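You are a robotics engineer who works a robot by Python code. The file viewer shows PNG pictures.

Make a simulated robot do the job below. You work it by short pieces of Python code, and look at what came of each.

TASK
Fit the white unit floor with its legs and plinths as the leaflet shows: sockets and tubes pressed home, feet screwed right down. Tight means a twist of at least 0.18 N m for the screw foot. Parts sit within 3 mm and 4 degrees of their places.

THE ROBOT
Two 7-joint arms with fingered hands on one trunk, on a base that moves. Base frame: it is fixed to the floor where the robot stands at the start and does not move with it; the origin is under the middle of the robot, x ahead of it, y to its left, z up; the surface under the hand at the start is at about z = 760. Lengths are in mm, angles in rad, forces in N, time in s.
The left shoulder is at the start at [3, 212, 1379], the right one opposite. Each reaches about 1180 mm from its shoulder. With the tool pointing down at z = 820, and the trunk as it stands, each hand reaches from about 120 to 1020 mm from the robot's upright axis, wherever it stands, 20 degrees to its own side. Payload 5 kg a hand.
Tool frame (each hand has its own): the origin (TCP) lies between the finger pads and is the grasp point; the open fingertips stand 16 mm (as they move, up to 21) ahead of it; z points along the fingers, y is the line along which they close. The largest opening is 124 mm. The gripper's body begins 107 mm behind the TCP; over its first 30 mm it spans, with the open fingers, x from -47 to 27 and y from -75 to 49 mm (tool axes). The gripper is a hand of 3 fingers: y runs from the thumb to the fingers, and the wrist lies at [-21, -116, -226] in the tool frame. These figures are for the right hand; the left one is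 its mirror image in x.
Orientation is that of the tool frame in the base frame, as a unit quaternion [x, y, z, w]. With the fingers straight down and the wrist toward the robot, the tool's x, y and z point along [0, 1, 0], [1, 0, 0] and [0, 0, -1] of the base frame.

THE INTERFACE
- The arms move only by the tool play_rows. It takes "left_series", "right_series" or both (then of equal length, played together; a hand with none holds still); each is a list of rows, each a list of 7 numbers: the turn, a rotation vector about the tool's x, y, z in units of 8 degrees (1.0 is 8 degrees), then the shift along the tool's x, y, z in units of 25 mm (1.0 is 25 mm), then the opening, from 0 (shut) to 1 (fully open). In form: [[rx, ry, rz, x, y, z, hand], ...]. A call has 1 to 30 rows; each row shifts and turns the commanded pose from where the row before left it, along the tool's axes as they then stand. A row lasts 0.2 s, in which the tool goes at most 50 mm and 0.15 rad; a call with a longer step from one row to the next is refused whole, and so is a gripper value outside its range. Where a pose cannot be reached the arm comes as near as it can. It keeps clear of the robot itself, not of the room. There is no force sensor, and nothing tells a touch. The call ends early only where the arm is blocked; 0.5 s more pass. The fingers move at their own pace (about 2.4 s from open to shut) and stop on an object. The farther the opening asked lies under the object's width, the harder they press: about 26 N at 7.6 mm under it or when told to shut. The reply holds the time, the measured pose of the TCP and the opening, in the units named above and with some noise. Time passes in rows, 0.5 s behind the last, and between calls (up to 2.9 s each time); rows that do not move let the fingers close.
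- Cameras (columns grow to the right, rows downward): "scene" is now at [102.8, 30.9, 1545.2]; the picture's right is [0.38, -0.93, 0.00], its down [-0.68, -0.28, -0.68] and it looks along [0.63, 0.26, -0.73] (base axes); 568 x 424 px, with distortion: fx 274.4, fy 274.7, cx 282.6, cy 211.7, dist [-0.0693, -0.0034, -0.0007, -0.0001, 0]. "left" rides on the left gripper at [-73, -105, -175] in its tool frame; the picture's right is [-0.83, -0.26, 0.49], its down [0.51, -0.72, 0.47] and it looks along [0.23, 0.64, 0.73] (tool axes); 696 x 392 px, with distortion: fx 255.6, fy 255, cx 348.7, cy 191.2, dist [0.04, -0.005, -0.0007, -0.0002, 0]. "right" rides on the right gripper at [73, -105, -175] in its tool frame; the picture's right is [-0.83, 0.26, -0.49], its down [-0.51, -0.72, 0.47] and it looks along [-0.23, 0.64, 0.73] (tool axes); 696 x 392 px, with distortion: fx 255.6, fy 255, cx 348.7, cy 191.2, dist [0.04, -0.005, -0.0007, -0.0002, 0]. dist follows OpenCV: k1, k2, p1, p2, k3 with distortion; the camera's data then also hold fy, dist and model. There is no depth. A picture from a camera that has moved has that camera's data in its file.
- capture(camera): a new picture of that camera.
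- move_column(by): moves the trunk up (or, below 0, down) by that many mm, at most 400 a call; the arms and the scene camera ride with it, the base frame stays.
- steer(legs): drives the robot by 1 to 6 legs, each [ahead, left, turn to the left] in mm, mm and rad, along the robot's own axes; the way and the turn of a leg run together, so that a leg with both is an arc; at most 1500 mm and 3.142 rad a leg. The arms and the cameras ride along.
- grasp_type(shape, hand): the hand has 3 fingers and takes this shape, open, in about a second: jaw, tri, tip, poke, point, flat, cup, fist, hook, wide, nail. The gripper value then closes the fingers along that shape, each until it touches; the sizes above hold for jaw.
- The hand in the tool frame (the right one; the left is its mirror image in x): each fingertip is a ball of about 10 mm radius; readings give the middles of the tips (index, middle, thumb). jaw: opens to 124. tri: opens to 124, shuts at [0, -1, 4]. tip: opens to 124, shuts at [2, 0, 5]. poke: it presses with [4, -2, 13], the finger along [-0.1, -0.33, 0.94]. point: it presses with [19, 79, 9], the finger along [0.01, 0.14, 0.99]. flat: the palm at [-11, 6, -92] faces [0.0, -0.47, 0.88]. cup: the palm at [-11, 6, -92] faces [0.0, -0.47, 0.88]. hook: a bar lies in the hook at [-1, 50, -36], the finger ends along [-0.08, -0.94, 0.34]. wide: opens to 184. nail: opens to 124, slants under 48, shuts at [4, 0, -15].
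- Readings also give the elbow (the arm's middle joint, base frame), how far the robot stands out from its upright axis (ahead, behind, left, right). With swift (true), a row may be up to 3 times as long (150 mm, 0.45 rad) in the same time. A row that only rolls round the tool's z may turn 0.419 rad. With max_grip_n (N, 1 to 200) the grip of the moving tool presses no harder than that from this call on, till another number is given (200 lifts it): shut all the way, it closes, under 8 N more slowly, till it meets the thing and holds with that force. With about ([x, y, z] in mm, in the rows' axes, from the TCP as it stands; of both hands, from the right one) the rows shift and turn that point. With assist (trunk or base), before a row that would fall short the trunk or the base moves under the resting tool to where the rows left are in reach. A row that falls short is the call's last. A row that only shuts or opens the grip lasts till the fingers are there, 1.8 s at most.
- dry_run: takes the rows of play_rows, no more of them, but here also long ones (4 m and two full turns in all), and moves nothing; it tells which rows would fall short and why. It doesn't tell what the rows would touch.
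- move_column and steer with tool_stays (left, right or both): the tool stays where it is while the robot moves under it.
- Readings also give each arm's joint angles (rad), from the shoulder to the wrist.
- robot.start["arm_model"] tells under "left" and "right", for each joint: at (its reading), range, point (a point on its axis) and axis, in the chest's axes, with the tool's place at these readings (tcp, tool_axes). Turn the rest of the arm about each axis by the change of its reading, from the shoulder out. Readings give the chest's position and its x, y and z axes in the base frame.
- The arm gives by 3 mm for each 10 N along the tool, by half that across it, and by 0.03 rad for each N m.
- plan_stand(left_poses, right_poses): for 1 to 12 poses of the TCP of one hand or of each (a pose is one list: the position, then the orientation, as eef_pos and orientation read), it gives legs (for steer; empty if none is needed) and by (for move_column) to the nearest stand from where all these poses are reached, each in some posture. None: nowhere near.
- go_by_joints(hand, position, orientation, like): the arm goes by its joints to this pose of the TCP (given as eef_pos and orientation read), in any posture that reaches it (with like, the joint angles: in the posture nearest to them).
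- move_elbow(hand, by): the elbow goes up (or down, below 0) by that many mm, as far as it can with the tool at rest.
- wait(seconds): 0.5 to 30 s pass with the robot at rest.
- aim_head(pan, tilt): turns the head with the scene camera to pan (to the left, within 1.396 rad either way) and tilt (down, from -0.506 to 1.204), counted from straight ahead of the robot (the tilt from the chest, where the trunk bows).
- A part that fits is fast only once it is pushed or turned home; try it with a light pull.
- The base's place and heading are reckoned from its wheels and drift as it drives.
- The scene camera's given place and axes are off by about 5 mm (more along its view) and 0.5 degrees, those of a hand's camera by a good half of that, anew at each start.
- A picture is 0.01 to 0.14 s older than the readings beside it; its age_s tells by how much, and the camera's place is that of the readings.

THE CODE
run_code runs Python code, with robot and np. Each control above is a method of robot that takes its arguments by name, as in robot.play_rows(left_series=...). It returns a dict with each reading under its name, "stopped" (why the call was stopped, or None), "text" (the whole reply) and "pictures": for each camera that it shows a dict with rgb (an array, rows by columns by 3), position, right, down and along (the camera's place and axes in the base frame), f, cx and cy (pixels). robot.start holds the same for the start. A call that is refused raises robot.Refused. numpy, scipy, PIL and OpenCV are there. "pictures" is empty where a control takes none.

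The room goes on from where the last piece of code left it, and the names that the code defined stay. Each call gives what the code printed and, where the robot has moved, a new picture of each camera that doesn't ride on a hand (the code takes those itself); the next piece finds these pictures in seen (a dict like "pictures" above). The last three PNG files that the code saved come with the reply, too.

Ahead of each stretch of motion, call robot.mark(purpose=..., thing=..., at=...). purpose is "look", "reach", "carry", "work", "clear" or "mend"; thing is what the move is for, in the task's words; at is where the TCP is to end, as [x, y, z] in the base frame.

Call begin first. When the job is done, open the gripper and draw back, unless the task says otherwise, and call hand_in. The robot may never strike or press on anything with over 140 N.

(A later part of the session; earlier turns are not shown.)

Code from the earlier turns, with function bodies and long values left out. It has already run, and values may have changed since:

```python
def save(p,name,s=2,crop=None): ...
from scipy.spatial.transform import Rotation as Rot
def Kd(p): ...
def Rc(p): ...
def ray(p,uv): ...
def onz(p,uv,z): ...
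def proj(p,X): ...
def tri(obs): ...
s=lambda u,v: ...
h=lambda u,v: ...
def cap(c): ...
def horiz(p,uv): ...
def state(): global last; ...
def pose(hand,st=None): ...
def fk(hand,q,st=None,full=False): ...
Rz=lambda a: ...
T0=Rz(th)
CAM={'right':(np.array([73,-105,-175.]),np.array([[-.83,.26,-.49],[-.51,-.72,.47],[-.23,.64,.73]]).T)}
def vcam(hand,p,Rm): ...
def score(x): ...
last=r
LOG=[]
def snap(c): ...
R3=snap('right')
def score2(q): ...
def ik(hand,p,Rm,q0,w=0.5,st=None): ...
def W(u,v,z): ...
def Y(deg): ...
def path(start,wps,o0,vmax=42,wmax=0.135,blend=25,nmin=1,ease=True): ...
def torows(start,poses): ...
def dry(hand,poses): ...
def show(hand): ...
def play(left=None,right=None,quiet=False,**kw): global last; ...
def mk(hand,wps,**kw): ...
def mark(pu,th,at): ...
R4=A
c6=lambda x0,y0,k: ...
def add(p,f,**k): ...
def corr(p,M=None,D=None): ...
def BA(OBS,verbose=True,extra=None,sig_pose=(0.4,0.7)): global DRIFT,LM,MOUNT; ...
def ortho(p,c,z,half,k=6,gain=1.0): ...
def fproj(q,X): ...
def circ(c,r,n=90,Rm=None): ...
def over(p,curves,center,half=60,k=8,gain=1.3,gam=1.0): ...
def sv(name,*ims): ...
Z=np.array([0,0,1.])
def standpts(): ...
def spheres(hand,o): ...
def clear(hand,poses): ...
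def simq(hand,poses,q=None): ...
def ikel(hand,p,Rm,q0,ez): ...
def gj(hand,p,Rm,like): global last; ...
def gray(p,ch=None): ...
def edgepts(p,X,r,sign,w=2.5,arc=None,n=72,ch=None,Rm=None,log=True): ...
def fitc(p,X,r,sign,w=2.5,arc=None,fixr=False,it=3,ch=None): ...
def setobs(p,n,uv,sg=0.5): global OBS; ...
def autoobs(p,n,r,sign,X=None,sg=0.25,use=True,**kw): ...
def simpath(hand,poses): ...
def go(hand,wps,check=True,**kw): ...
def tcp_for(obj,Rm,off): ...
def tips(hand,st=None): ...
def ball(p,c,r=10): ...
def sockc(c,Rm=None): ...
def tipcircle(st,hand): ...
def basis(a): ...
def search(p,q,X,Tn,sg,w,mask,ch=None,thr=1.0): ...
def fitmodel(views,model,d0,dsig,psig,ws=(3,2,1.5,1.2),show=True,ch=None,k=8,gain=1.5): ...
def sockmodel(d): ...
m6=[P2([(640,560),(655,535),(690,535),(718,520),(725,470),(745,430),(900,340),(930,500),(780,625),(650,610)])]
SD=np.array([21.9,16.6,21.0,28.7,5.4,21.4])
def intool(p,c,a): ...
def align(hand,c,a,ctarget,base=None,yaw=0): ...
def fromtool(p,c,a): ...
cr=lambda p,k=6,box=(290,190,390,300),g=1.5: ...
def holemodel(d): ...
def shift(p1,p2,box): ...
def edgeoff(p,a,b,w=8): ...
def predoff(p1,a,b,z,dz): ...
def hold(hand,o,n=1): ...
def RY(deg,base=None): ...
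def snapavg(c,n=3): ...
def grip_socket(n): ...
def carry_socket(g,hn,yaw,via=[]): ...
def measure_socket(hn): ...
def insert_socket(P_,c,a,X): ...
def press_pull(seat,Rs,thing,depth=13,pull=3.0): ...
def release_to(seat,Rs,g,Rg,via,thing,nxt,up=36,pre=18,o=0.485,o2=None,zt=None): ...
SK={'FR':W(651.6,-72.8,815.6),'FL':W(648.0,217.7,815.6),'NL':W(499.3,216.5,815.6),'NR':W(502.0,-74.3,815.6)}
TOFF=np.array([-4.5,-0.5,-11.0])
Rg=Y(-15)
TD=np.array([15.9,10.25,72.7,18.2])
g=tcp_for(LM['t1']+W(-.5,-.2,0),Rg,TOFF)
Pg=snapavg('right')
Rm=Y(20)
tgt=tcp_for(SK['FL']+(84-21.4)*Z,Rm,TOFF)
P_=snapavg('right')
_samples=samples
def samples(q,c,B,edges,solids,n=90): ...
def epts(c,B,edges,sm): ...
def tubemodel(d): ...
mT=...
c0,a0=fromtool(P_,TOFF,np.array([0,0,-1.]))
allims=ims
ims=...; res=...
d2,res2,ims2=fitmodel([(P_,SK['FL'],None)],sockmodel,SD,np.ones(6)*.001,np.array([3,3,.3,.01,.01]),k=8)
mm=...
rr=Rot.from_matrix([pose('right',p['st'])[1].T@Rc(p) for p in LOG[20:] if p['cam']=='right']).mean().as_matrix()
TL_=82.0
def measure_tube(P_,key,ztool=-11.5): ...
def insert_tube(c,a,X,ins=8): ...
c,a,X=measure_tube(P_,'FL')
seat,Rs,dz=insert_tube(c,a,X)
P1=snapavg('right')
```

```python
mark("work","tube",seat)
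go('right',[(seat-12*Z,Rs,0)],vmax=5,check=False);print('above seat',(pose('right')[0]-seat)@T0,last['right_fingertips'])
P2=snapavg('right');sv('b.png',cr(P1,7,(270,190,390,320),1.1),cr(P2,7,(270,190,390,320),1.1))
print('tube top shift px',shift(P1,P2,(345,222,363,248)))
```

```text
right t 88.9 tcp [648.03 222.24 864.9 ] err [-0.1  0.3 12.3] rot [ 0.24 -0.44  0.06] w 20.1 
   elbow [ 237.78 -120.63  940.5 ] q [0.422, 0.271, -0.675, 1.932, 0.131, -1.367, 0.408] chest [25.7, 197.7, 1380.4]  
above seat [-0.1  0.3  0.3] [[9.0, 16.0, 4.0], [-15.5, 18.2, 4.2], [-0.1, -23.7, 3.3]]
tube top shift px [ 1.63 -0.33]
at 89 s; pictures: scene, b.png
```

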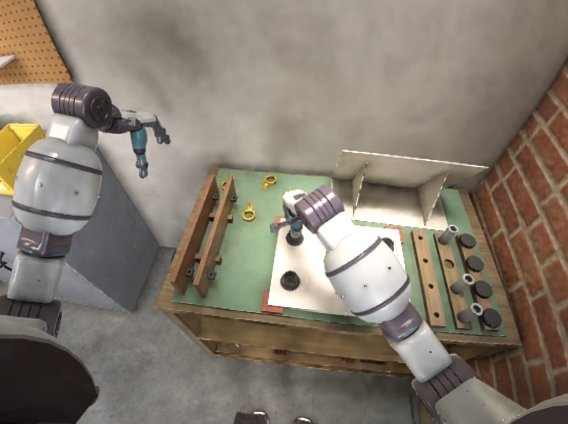

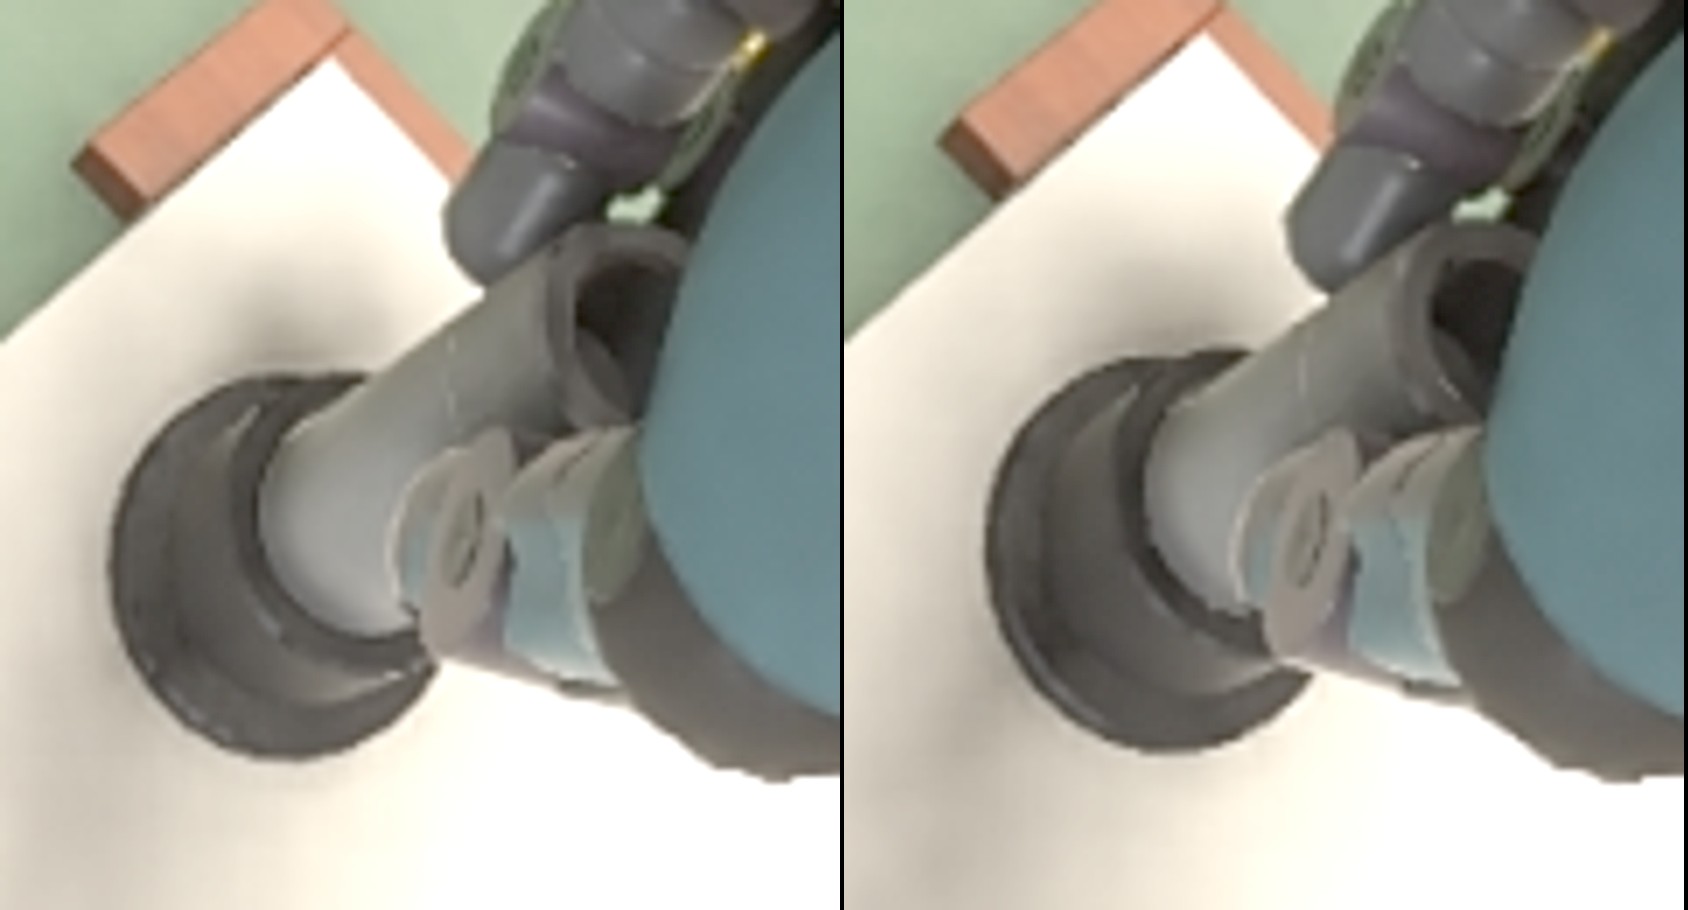

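```python
go('right',[(seat-17*Z,Rs,0)],vmax=3,check=False);print('above seat',(pose('right')[0]-seat)@T0,last['right_fingertips'])
P3=snapavg('right')
go('right',[(seat+4.5*Z,Rs,0)],vmax=7,check=False);print('above seat',(pose('right')[0]-seat)@T0,last['right_fingertips'])
P4=snapavg('right')
for p in(P2,P3,P4): print('tube top',shift(P1,p,(345,222,363,248)),'socket',shift(P2,p,(286,240,316,300)))
for p in (P1,P2,P3,P4):
    d2,r2,_=fitmodel([(p,X,mT+[np.array([(309,255),(345,222),(365,240),(340,285),(316,278)],np.float32)])],sockmodel,SD,np.ones(6)*.001,np.array([3,3,.05,.01,.01]),show=False)
sv('b.png',*[cr(p,5,(270,190,390,320),1.1) for p in(P2,P3,P4)])
```

```text
right t 89.9 tcp [647.59 222.79 859.2 ] err [-0.55  0.85 11.6 ] rot [ 0.21 -0.28  0.22] w 20.1 
   elbow [ 236.19 -121.37  940.8 ] q [0.419, 0.269, -0.679, 1.923, 0.126, -1.358, 0.408] chest [26.0, 197.9, 1380.2]  
above seat [-0.55  0.85 -5.4 ] [[9.0, 14.0, 3.9], [-15.8, 19.0, 4.8], [0.6, -23.7, 2.6]]
right t 91.4 tcp [650.44 221.28 868.3 ] err [ 2.31 -0.67 -0.8 ] rot [0.18 0.04 0.06] w 18.4 
   elbow [ 241.1  -125.32  941.2 ] q [0.428, 0.271, -0.67, 1.939, 0.138, -1.382, 0.405] chest [29.2, 197.4, 1380.6]  
above seat [ 2.31 -0.67  3.7 ] [[9.0, 14.0, 3.9], [-15.7, 19.9, 5.2], [0.6, -23.7, 2.6]]
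tube top [ 1.63 -0.33] socket [ 0. -0.]
tube top [ 7.71 -1.5 ] socket [ 3.26 -1.1 ]
tube top [10.55  0.64] socket [ 0.74 -1.75]
view 53 c [648.72 218.64 815.8 ] d [-1.35 -0.52 -0.    0.   -0.  ] +- [0.06 0.07 0.05 0.01 0.01] n [0, 17, 12, 24, 15, 45, 0] med 0.11
view 54 c [647.89 216.98 815.8 ] d [-2.19 -2.17 -0.01  0.    0.  ] +- [0.07 0.08 0.05 0.01 0.01] n [0, 0, 10, 14, 12, 46, 0] med 0.1
view 55 c [649.03 216.86 815.8 ] d [-1.05 -2.29 -0.01  0.    0.  ] +- [0.07 0.08 0.05 0.01 0.01] n [0, 0, 7, 13, 11, 46, 0] med 0.1
view 56 c [650.17 219.58 815.81] d [ 0.09  0.43  0.    0.   -0.  ] +- [0.09 0.1  0.05 0.01 0.01] n [2, 9, 12, 18, 10, 40, 0] med 0.39
at 91 s; pictures: scene, b.png
```

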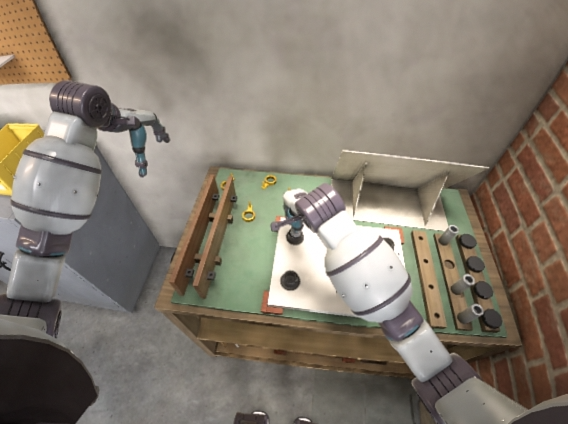

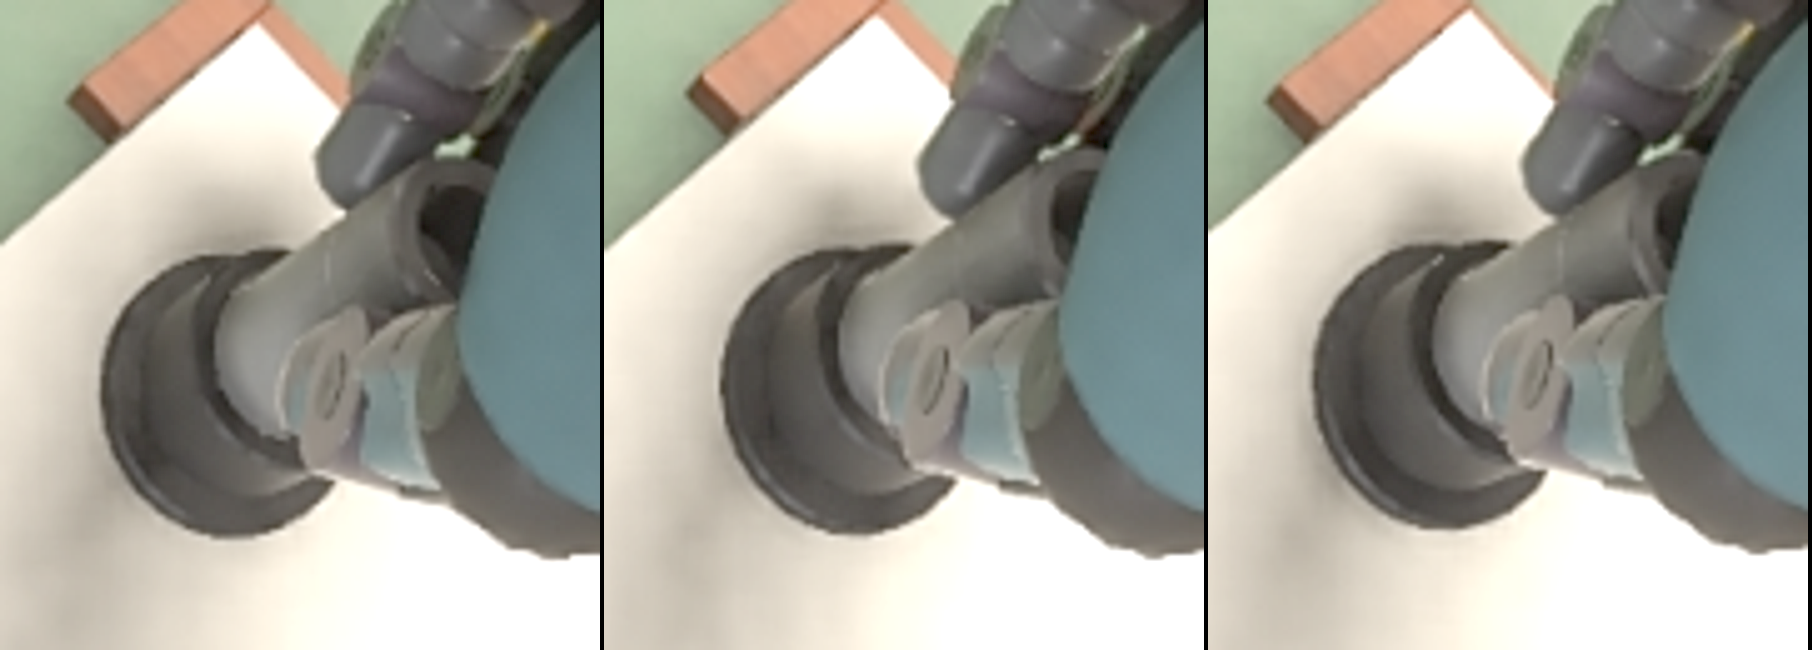

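```python
mark("clear","tube",seat+40*Z)
s2_=seat-4.5*Z
play(right=mk('right',[(s2_,Rs,0)],vmax=3.5)+[(s2_,Rs,.42)]);Pa=snapavg('right')
Rg=Y(-15);g=tcp_for(LM['t0']+W(-.3,-.2,0),Rg,TOFF)
mark("reach","tube",g)
pa=mk('right',[(seat+42*Z,Rs,.42),(W(665,-120,900),Y(-3),.42),(g+42*Z,Rg,.42),(g+26*Z,Rg,.42)],vmax=38,blend=12)
sm=simpath('right',pa+[(g,Rg,.42)]);print(clear('right',pa+[(g,Rg,.42)]))
assert sm[:,1].min()>-372 and clear('right',pa+[(g,Rg,.42)]).min()>3
play(right=pa)
Pb=snapavg('right');save(Pb,'a.png',2)
d,res,ims=fitmodel([(Pb,LM['t0'],m6)],tubemodel,TD,np.ones(4)*.001,np.array([3,3,.3,.01,.01]),k=8,gain=1.3)
```

```text
right t 93.6 tcp [647.77 220.76 861.1 ] err [-0.36 -1.18  1.  ] rot [0.07 0.27 0.05] w 50.0 
   elbow [ 235.18 -123.27  941.  ] q [0.421, 0.269, -0.674, 1.929, 0.133, -1.37, 0.405] chest [28.7, 197.9, 1380.3]  
sim: elbow v -317.0 -122.0 z 943.0 1013.0 end elbow [ 153. -308. 1005.] q [ 0.24  0.66 -0.06  1.74  0.41 -1.2   0.44] err 0.0 stand 38.0
[154. 141. 114.  94.  84.  83.  75.  79.  78.  77.  75.  68.  53.  38.  47.  46.  40.]
right t 97.4 tcp [ 704.55 -270.52  871.  ] err [-0.85 -0.62 -1.12] rot [0.12 0.22 0.05] w 50.1 
   elbow [ 154.87 -316.64 1015.3 ] q [0.253, 0.682, -0.063, 1.772, 0.436, -1.237, 0.456] chest [28.4, 197.3, 1380.1]  
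view 58 c [ 704.69 -274.1   857.47] d [ 0.64 -0.18  0.34  0.   -0.  ] +- [0.12 0.12 0.25 0.01 0.01] n [46, 23, 19, 26, 14, 25] med 0.19
at 97 s; pictures: scene, a.png
```

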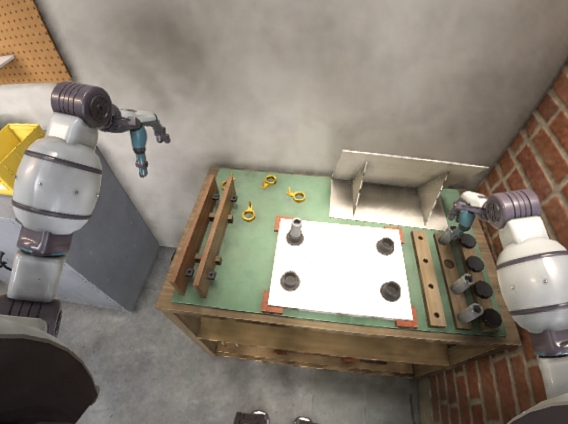

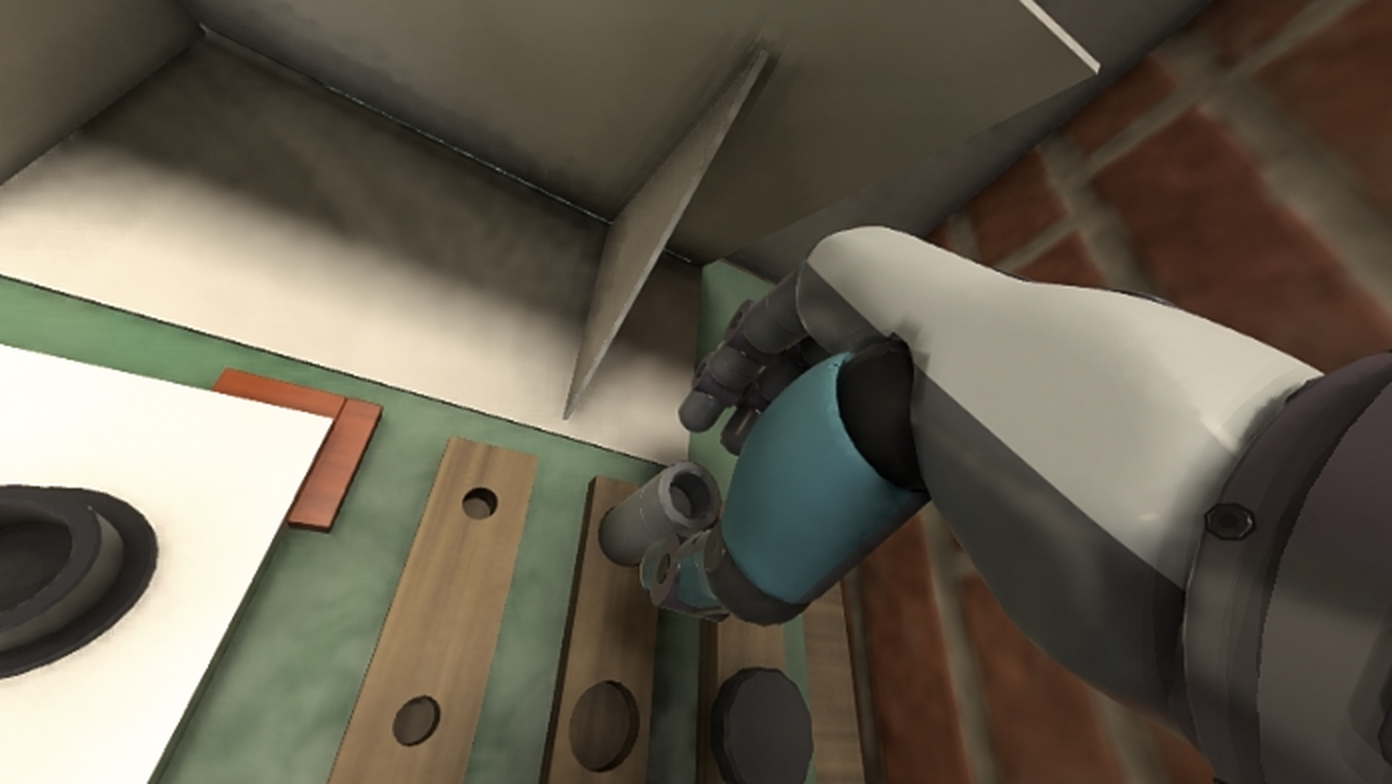

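```python
def holemodel(d):
    return [(d[0],0,'all',0),(d[0],-d[1],'far',0)],[(40,d[0],-d[1]-5,0,0.7)]
d,r_,ims=fitmodel([(Pb,np.r_[LM['t1'][:2],785.5],None)],holemodel,[16.7,10],np.array([1,5]),np.array([3,3,.01,.01,.01]),k=8,gain=2)
d,r_,ims2=fitmodel([(Pa,SK['FL']+62*Z,m6)],tubemodel,[15.9,10.25,62,18.2],np.array([.01,.01,3,.01]),np.array([3,3,1,.01,.01]),k=8,gain=1.0)
sv('b.png',*ims,*ims2)
def grip_carry_tube(g,Rg,key,yaw,via):
    play(right=mk('right',[(g,Rg,0.42)],vmax=14)+[(g,Rg,0.0)]);print(last['right_fingertips'],tipcircle(last,'right'))
    Rm=Y(yaw);tgt=tcp_for(SK[key]+(84-21.4)*Z,Rm,TOFF);mark("carry","tube",tgt)
    go('right',[(g+58*Z,Rg,0)]+via+[(tgt-Rm[:,0]*46+34*Z,Rm,0)],vmax=34,blend=12)
    return snapavg('right')
g=tcp_for(LM['t0']+W(0,-.2,0),Rg,TOFF)
P_=grip_carry_tube(g,Rg,'FR',0,[])
c,a,X=measure_tube(P_,'FR')
```

```text
dims [16.62 11.81] [0.04 0.29]
view 58 c [ 620.08 -275.03  785.5 ] d [ 0.65  0.29 -0.   -0.   -0.  ] +- [0.05 0.06 0.01 0.01 0.01] n [74, 32] med 0.1
dims [15.9  10.25 63.56 18.2 ] [0.01 0.01 0.55 0.01]
view 57 c [648.16 214.88 877.4 ] d [ 0.16 -2.82 -0.2  -0.   -0.  ] +- [0.72 0.16 0.88 0.01 0.01] n [13, 10, 5, 15, 2, 20] med 0.22
right t 99.9 tcp [ 706.51 -270.93  845.1 ] err [ 0.81 -1.04 -1.02] rot [ 0.22  0.29 -0.11] w 25.0 
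   elbow [ 156.36 -312.17 1008.9 ] q [0.243, 0.663, -0.073, 1.731, 0.415, -1.192, 0.452] chest [28.9, 197.2, 1380.0]  
[[8.4, 18.5, 5.3], [-15.7, 19.2, 4.4], [-0.4, -25.5, 2.7]] (array([-4.25, -1.85]), np.float64(23.961766195686483))
sim: elbow v -323.0 -301.0 z 997.0 1018.0 end elbow [ 146. -301.  997.] q [ 0.22  0.64 -0.19  2.04  0.43 -1.34  0.44] err 0.0 stand 45.0
right t 102.1 tcp [ 652.76 -114.53  900.9 ] err [ 0.66 -0.23 -0.3 ] rot [0.01 0.16 0.3 ] w 20.2 
   elbow [ 144.51 -299.92  998.6 ] q [0.222, 0.644, -0.19, 2.039, 0.435, -1.34, 0.428] chest [28.9, 197.1, 1380.1]  
view 59 c [ 654.02 -119.42  912.42] d [-0.63  1.69 -0.16  0.66  1.11] +- [0.2  0.13 0.28 0.12 0.1 ] n [24, 15, 10, 27, 10, 26] med 0.12
(array([ -3.61,   0.38, -11.34]), array([-0.  ,  0.03, -1.  ])) bottom [ 651.36 -119.34  830.47] tilt [ 1.86 -0.05]
view 59 c [653.88 -73.64 815.53] d [ 2.28 -0.84 -0.07 -0.    0.  ] +- [0.08 0.06 0.18 0.01 0.01] n [30, 26, 58, 32, 20, 39, 28] med 0.2
at 102 s; pictures: scene, b.png, a.png
```

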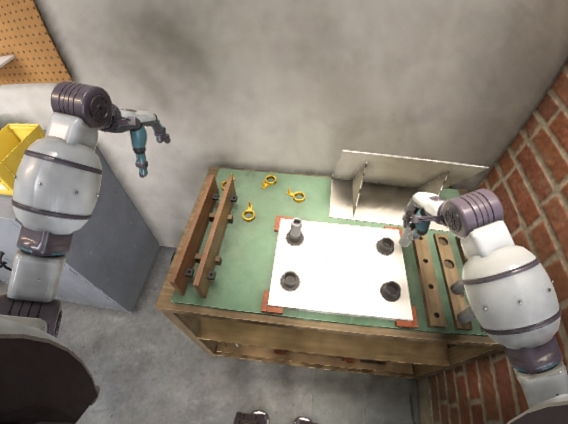

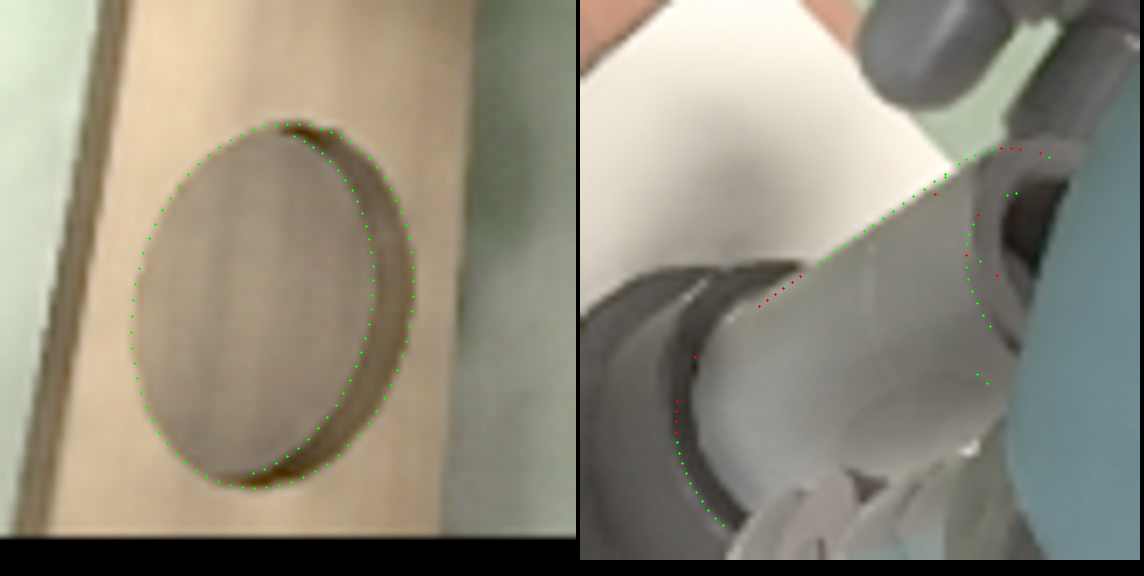

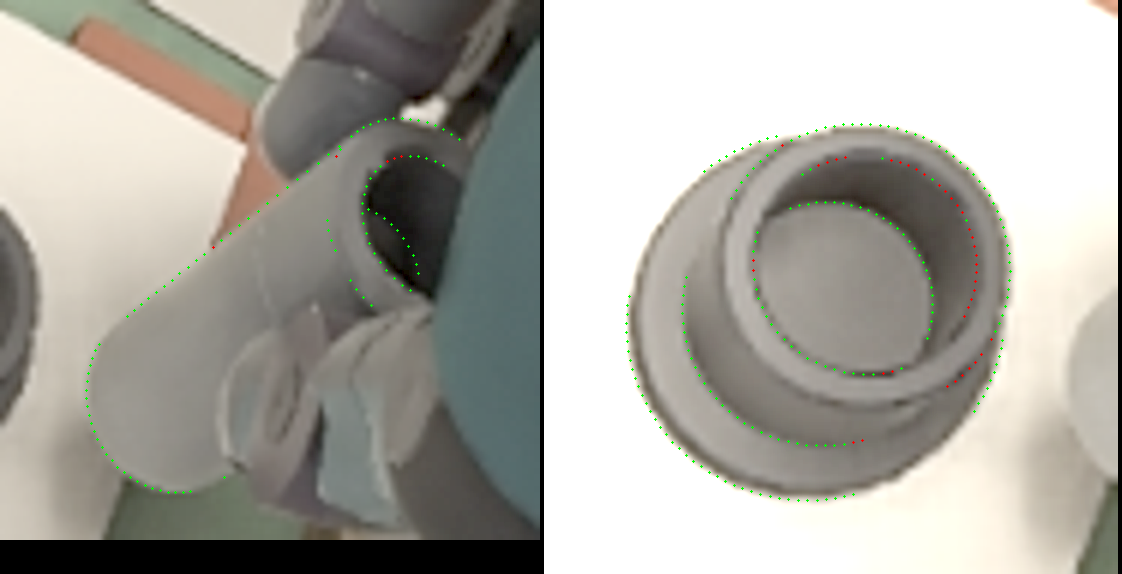

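```python
def finish_tube(seat,Rs,dz):
    if dz>16.5: 
        P1=snapavg('right');sv('b.png',cr(P1,7,(270,190,390,320),1.1));print('NOT IN');return None
    P1=snapavg('right');mark("work","tube",seat)
    go('right',[(seat-11.5*Z,Rs,0)],vmax=5,check=False);e=(pose('right')[0]-seat)@T0;P2=snapavg('right')
    sh=shift(P1,P2,(345,222,363,248));print('pressed',e,'slip px',sh)
    z0=min(e[2]+1.0,1.2)
    go('right',[(seat+(z0+2.5)*Z,Rs,0)],vmax=7,check=False);P3=snapavg('right');print('pulled',(pose('right')[0]-seat)@T0)
    sv('b.png',*[cr(p,5,(270,190,390,320),1.1) for p in(P1,P2,P3)]);return z0
seat,Rs,dz=insert_tube(c,a,X)
z0=finish_tube(seat,Rs,dz)
for yw in(-15,-30):
  for n in('t2','t3'):
    Rg=Y(yw);g=tcp_for(LM[n],Rg,TOFF)
    simpath('right',mk('right',[(seat+42*Z,Rs,.42),(g+45*Z,Rg,None),(g,Rg,None)]))
```

```text
right t 104.0 tcp [652.52 -69.44 877.8 ] err [ 0.19 -0.91 -0.45] rot [-0.04  0.24  0.14] w 20.3 
   elbow [ 142.39 -272.23  978.1 ] q [0.211, 0.574, -0.257, 2.042, 0.314, -1.309, 0.468] chest [28.8, 197.2, 1380.0]  
above seat 12.951242412738111
right t 105.5 tcp [652.01 -68.58 864.9 ] err [-0.32 -0.05 11.55] rot [ 0.01 -0.33  0.14] w 21.6 
   elbow [ 137.99 -267.33  975.4 ] q [0.199, 0.567, -0.262, 2.019, 0.3, -1.276, 0.466] chest [25.3, 198.2, 1381.4]  
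pressed [-0.32 -0.05  0.05] slip px [ 1.18 -1.12]
right t 106.8 tcp [654.06 -68.2  866.9 ] err [ 1.73  0.33 -1.5 ] rot [-0.05  0.08  0.3 ] w 21.0 
   elbow [ 141.73 -267.13  975.  ] q [0.206, 0.569, -0.262, 2.026, 0.305, -1.292, 0.464] chest [28.9, 197.7, 1380.8]  
pulled [1.73 0.33 2.05]
sim: elbow v -340.0 -271.0 z 978.0 1029.0 end elbow [ -17. -328. 1023.] q [-0.22  0.69  0.18  2.09  0.42 -1.17  0.5 ] err 0.0 stand 94.0
sim: elbow v -334.0 -271.0 z 978.0 1050.0 end elbow [-105. -315. 1045.] q [-0.46  0.64  0.32  2.22  0.43 -1.11  0.48] err 0.0 stand 94.0
sim: elbow v -307.0 -271.0 z 978.0 1000.0 end elbow [  -6. -294.  993.] q [-0.17  0.6   0.16  2.11  0.22 -1.32  0.72] err 0.0 stand 94.0
sim: elbow v -308.0 -271.0 z 978.0 1017.0 end elbow [ -95. -282. 1013.] q [-0.39  0.56  0.28  2.25  0.23 -1.26  0.7 ] err 0.0 stand 94.0
at 107 s; pictures: scene, b.png
```

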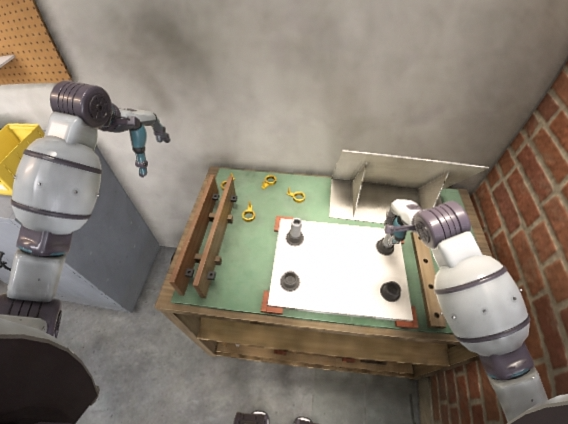

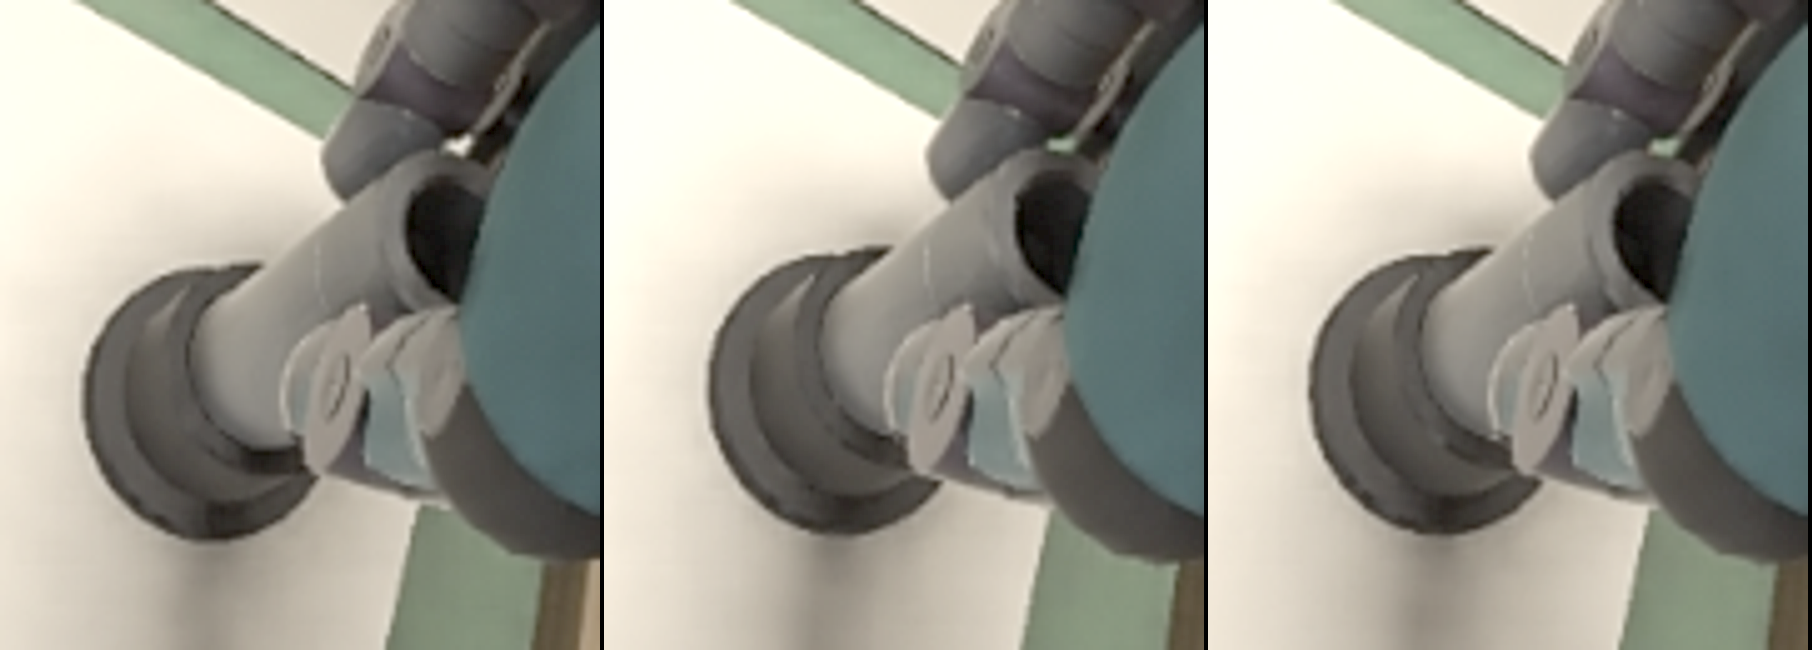

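```python
def next_tube(seat,Rs,z0,n,yw,via=[]):
    mark("clear","tube",seat+40*Z);s2_=seat+z0*Z
    play(right=[(s2_,Rs,0),(s2_,Rs,.42)],quiet=True);Pa=snapavg('right')
    Rg=Y(yw);g=tcp_for(LM[n]+W(0,-.2,0),Rg,TOFF);mark("reach","tube",g)
    go('right',[(seat+44*Z,Rs,.42)]+via+[(g+48*Z,Rg,.42),(g+26*Z,Rg,.42)],vmax=38,blend=12)
    Pb=snapavg('right')
    d,res,ims=fitmodel([(Pb,LM[n],m6)],tubemodel,TD,np.ones(4)*.001,np.array([3,3,.3,.01,.01]),k=8,gain=1.3);sv('b.png',*ims)
    assert np.linalg.norm((res[0][0]-LM[n])[:2])<3.5
    return tcp_for(np.r_[(res[0][0][:2]+LM[n][:2])/2,LM[n][2]],Rg,TOFF),Rg,Pa,Pb
g,Rg,Pa,Pb=next_tube(seat,Rs,z0,'t2',-20,[(W(610,-140,908),Y(-7),.42)])
P_=grip_carry_tube(g,Rg,'NL',25,[(W(525,-100,908),Y(0),0)])
c,a,X=measure_tube(P_,'NL')
```

```text
sim: elbow v -328.0 -270.0 z 977.0 1020.0 end elbow [  -9. -323. 1017.] q [-0.2   0.67  0.2   2.14  0.38 -1.27  0.58] err 0.0 stand 90.0
right t 110.8 tcp [ 537.47 -273.33  872.4 ] err [ 0.92 -0.9   0.26] rot [ 0.16 -0.04  0.17] w 52.6 
   elbow [  -8.91 -331.77 1026.5 ] q [-0.204, 0.7, 0.188, 2.135, 0.391, -1.251, 0.599] chest [28.8, 197.6, 1381.1]  
view 64 c [ 534.07 -276.22  857.29] d [-0.47  0.07  0.14 -0.   -0.  ] +- [0.1  0.13 0.24 0.01 0.01] n [45, 24, 21, 26, 13, 23] med 0.1
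right t 113.4 tcp [ 535.8  -272.04  845.7 ] err [-0.51  0.15 -0.44] rot [0.   0.   0.17] w 25.2 
   elbow [ -13.79 -321.08 1016.1 ] q [-0.211, 0.677, 0.164, 2.098, 0.358, -1.204, 0.592] chest [28.5, 197.4, 1381.1]  
[[8.4, 19.6, 5.6], [-15.5, 21.4, 5.0], [-0.1, -27.0, 4.2]] (array([-5.24, -1.99]), np.float64(25.536778976755556))
sim: elbow v -340.0 -180.0 z 934.0 1030.0 end elbow [ 148. -180.  934.] q [ 0.22  0.39 -0.62  2.28  0.19 -1.49  0.36] err 0.0 stand 199.0
right t 117.4 tcp [516.77 179.64 900.5 ] err [-0.52  0.54 -0.7 ] rot [ 0.07  0.09 -0.11] w 21.2 
   elbow [ 152.38 -182.79  936.5 ] q [0.23, 0.393, -0.621, 2.279, 0.192, -1.494, 0.372] chest [29.0, 198.2, 1381.6]  
view 65 c [519.04 174.51 911.27] d [-0.73 -1.37 -0.14 -0.43  0.04] +- [0.24 0.08 0.29 0.13 0.1 ] n [18, 12, 14, 26, 6, 25] med 0.1
(array([ -6.24,  -0.24, -11.37]), array([-0.02,  0.01, -1.  ])) bottom [517.47 175.52 829.29] tilt [ 1.09 -0.71]
view 65 c [498.42 216.72 815.39] d [-0.88  0.22 -0.21 -0.    0.  ] +- [0.08 0.06 0.18 0.01 0.01] n [31, 26, 56, 28, 20, 38, 28] med 0.2
at 117 s; pictures: scene, b.png, a.png
```

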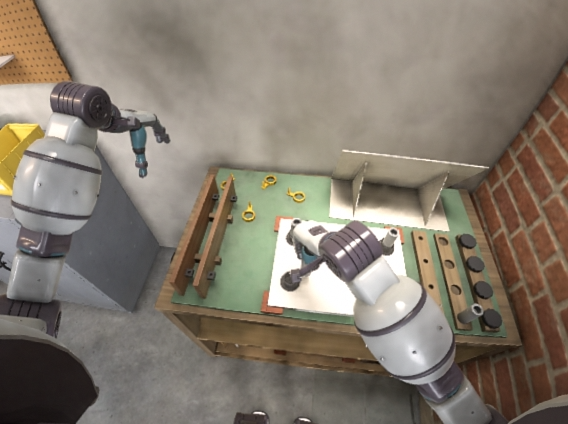

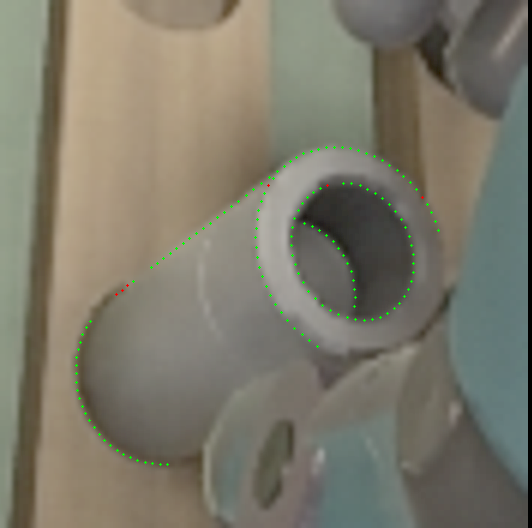

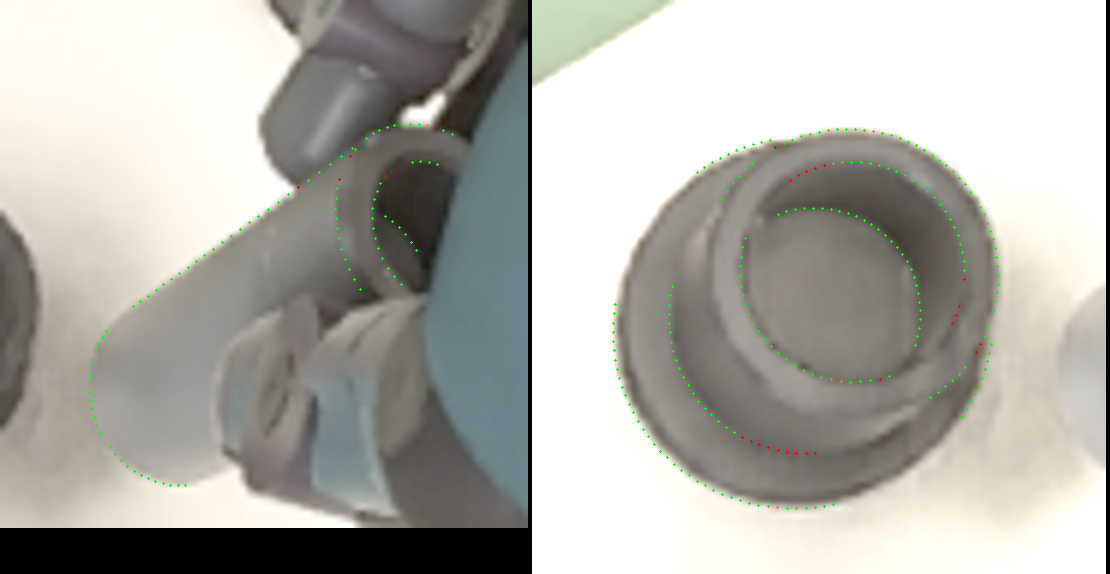

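```python
seat,Rs,dz=insert_tube(c,a,X)
z0=finish_tube(seat,Rs,dz)
for yw in(-20,-30):
    Rg=Y(yw);g=tcp_for(LM['t3'],Rg,TOFF)
    simpath('right',mk('right',[(seat+42*Z,Rs,.42),(g+45*Z,Rg,None),(g,Rg,None)]))
```

```text
right t 119.2 tcp [497.86 220.42 878.5 ] err [ 0.99 -0.77 -0.73] rot [ 0.25 -0.13  0.09] w 21.2 
   elbow [ 133.35 -154.27  921.3 ] q [0.201, 0.339, -0.712, 2.255, 0.059, -1.466, 0.398] chest [29.1, 198.3, 1381.6]  
above seat 12.668010753603312
right t 120.6 tcp [497.31 220.88 865.4 ] err [ 0.44 -0.31 11.07] rot [ 0.38 -0.36 -0.  ] w 22.3 
   elbow [ 127.18 -155.51  924.1 ] q [0.183, 0.344, -0.716, 2.232, 0.049, -1.422, 0.4] chest [25.7, 198.0, 1381.3]  
pressed [ 0.44 -0.31 -0.43] slip px [0.66 0.01]
right t 121.8 tcp [496.59 221.66 866.3 ] err [-0.28  0.47 -2.6 ] rot [ 0.26 -0.13 -0.16] w 21.2 
   elbow [ 131.25 -156.96  924.2 ] q [0.192, 0.347, -0.721, 2.239, 0.051, -1.436, 0.407] chest [29.3, 197.6, 1380.3]  
pulled [-0.28  0.47  0.47]
sim: elbow v -339.0 -153.0 z 923.0 1060.0 end elbow [-101. -325. 1051.] q [-0.46  0.67  0.29  2.23  0.36 -1.14  0.62] err 0.0 stand 244.0
sim: elbow v -313.0 -153.0 z 923.0 1032.0 end elbow [ -94. -298. 1025.] q [-0.41  0.6   0.27  2.25  0.23 -1.25  0.75] err 0.0 stand 243.0
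at 122 s; pictures: scene, b.png
```

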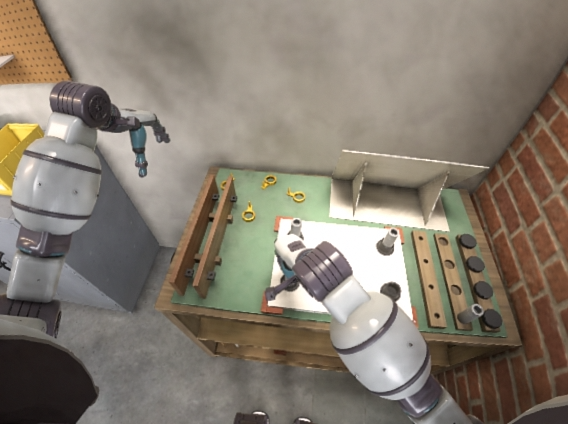

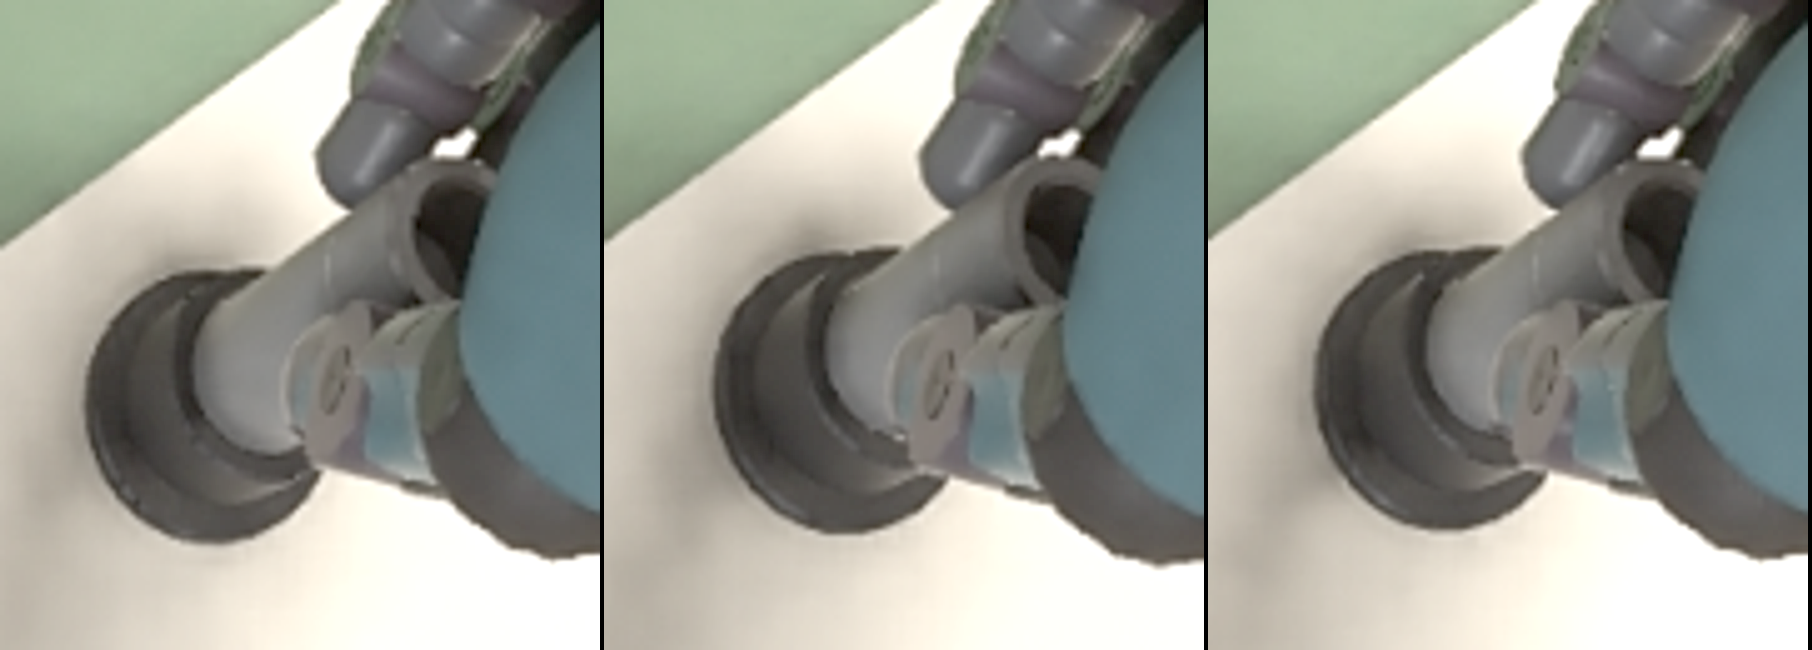

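```python
g,Rg,Pa,Pb=next_tube(seat,Rs,z0,'t3',-25,[(W(490,150,908),Y(17),.42)])
P_=grip_carry_tube(g,Rg,'NR',-5,[])
c,a,X=measure_tube(P_,'NR')
```

```text
sim: elbow v -323.0 -154.0 z 923.0 1044.0 end elbow [ -95. -316. 1041.] q [-0.43  0.65  0.31  2.28  0.33 -1.25  0.68] err 0.0 stand 243.0
right t 127.0 tcp [ 453.75 -275.51  869.8 ] err [ 1.25 -1.04 -2.34] rot [0.1  0.06 0.26] w 51.4 
   elbow [ -90.49 -327.15 1051.9 ] q [-0.447, 0.677, 0.295, 2.272, 0.33, -1.23, 0.71] chest [26.0, 196.4, 1383.3]  
view 70 c [ 449.28 -276.84  857.19] d [-0.86  1.31  0.05 -0.   -0.  ] +- [0.1  0.14 0.24 0.01 0.01] n [44, 23, 21, 25, 13, 25] med 0.11
right t 129.5 tcp [ 452.16 -273.43  845.3 ] err [ 0.09  0.19 -0.84] rot [ 0.16 -0.04  0.26] w 23.8 
   elbow [ -98.43 -313.21 1045.9 ] q [-0.445, 0.653, 0.262, 2.232, 0.29, -1.185, 0.705] chest [25.8, 196.3, 1383.3]  
[[9.1, 16.9, 4.7], [-16.6, 19.9, 5.3], [-0.3, -26.3, 3.1]] (array([-6.18, -2.4 ]), np.float64(24.613775483618234))
sim: elbow v -339.0 -322.0 z 1019.0 1054.0 end elbow [   1. -328. 1019.] q [-0.17  0.7  -0.05  2.36  0.32 -1.35  0.61] err 0.0 stand 232.0
right t 131.7 tcp [ 498.08 -116.17  900.4 ] err [-0.8  -0.48 -0.8 ] rot [ 0.09  0.07 -0.05] w 20.3 
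   elbow [   1.18 -333.27 1025.6 ] q [-0.173, 0.723, -0.052, 2.365, 0.325, -1.337, 0.628] chest [28.4, 197.0, 1383.0]  
view 71 c [ 497.29 -123.5   911.44] d [-1.14 -0.81 -0.08 -0.2   0.44] +- [0.21 0.15 0.29 0.12 0.11] n [20, 12, 3, 27, 6, 25] med 0.1
(array([ -6.21,  -0.06, -11.42]), array([-0.01,  0.02, -1.  ])) bottom [ 496.21 -122.15  829.46] tilt [ 0.76 -0.95]
view 71 c [502.6  -75.48 815.5 ] d [ 0.6  -1.18 -0.1  -0.    0.  ] +- [0.08 0.06 0.18 0.01 0.01] n [33, 26, 58, 24, 20, 39, 28] med 0.2
at 132 s; pictures: scene, b.png, a.png
```

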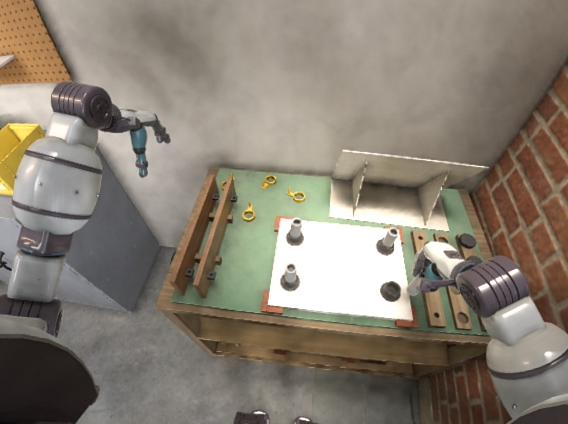

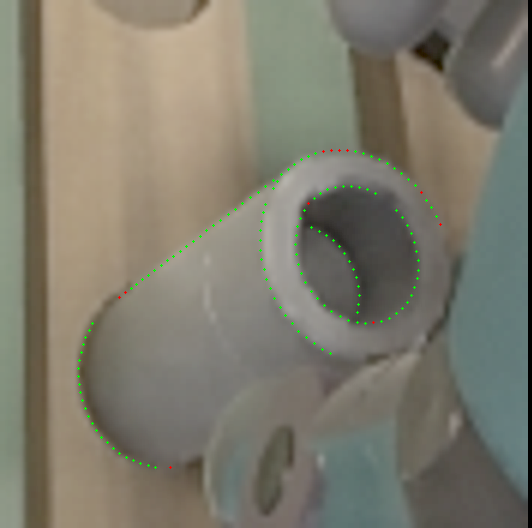

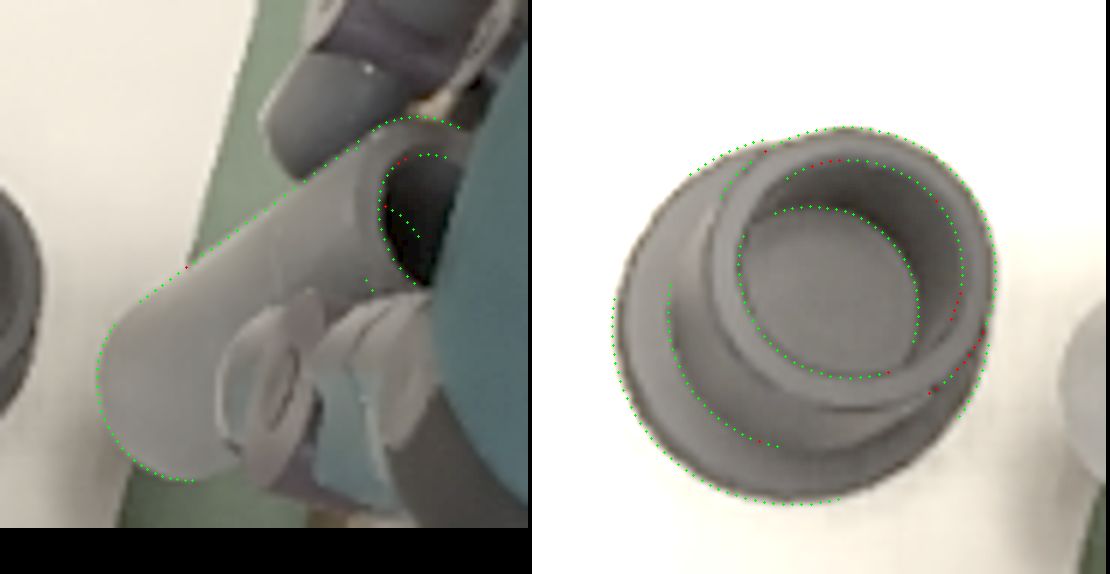

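```python
seat,Rs,dz=insert_tube(c,a,X)
z0=finish_tube(seat,Rs,dz)
L4=snapavg('left',6);S5=snapavg('scene',4)
sv('a.png',cr(L4,6,(420,60,696,250),1.0))
sv('c.png',cr(R4,8,(80,300,165,375),1.0),cr(R3,7,(55,90,175,195),1.0))
```

```text
right t 133.7 tcp [504.48 -69.18 878.  ] err [ 0.15 -1.35 -1.16] rot [ 0.24  0.17 -0.22] w 20.4 
   elbow [  19.11 -295.98  992.2 ] q [-0.113, 0.635, -0.188, 2.347, 0.178, -1.37, 0.648] chest [28.4, 197.0, 1383.0]  
above seat 12.24414619661502
right t 135.3 tcp [504.02 -66.92 864.3 ] err [-0.31  0.91 10.04] rot [ 0.05 -0.13 -0.05] w 22.0 
   elbow [   9.72 -290.74  992.3 ] q [-0.126, 0.627, -0.195, 2.323, 0.155, -1.335, 0.646] chest [25.1, 197.4, 1381.5]  
pressed [-0.31  0.91 -1.46] slip px [ 1.58 -1.71]
right t 136.3 tcp [504.5  -68.08 866.9 ] err [ 0.17 -0.25 -0.9 ] rot [ 0.14 -0.06 -0.21] w 19.7 
   elbow [   9.72 -290.74  992.3 ] q [-0.126, 0.628, -0.192, 2.33, 0.161, -1.342, 0.646] chest [29.8, 197.2, 1381.2]  
pulled [ 0.17 -0.25  1.14]
at 136 s; pictures: scene, b.png, a.png, c.png
```

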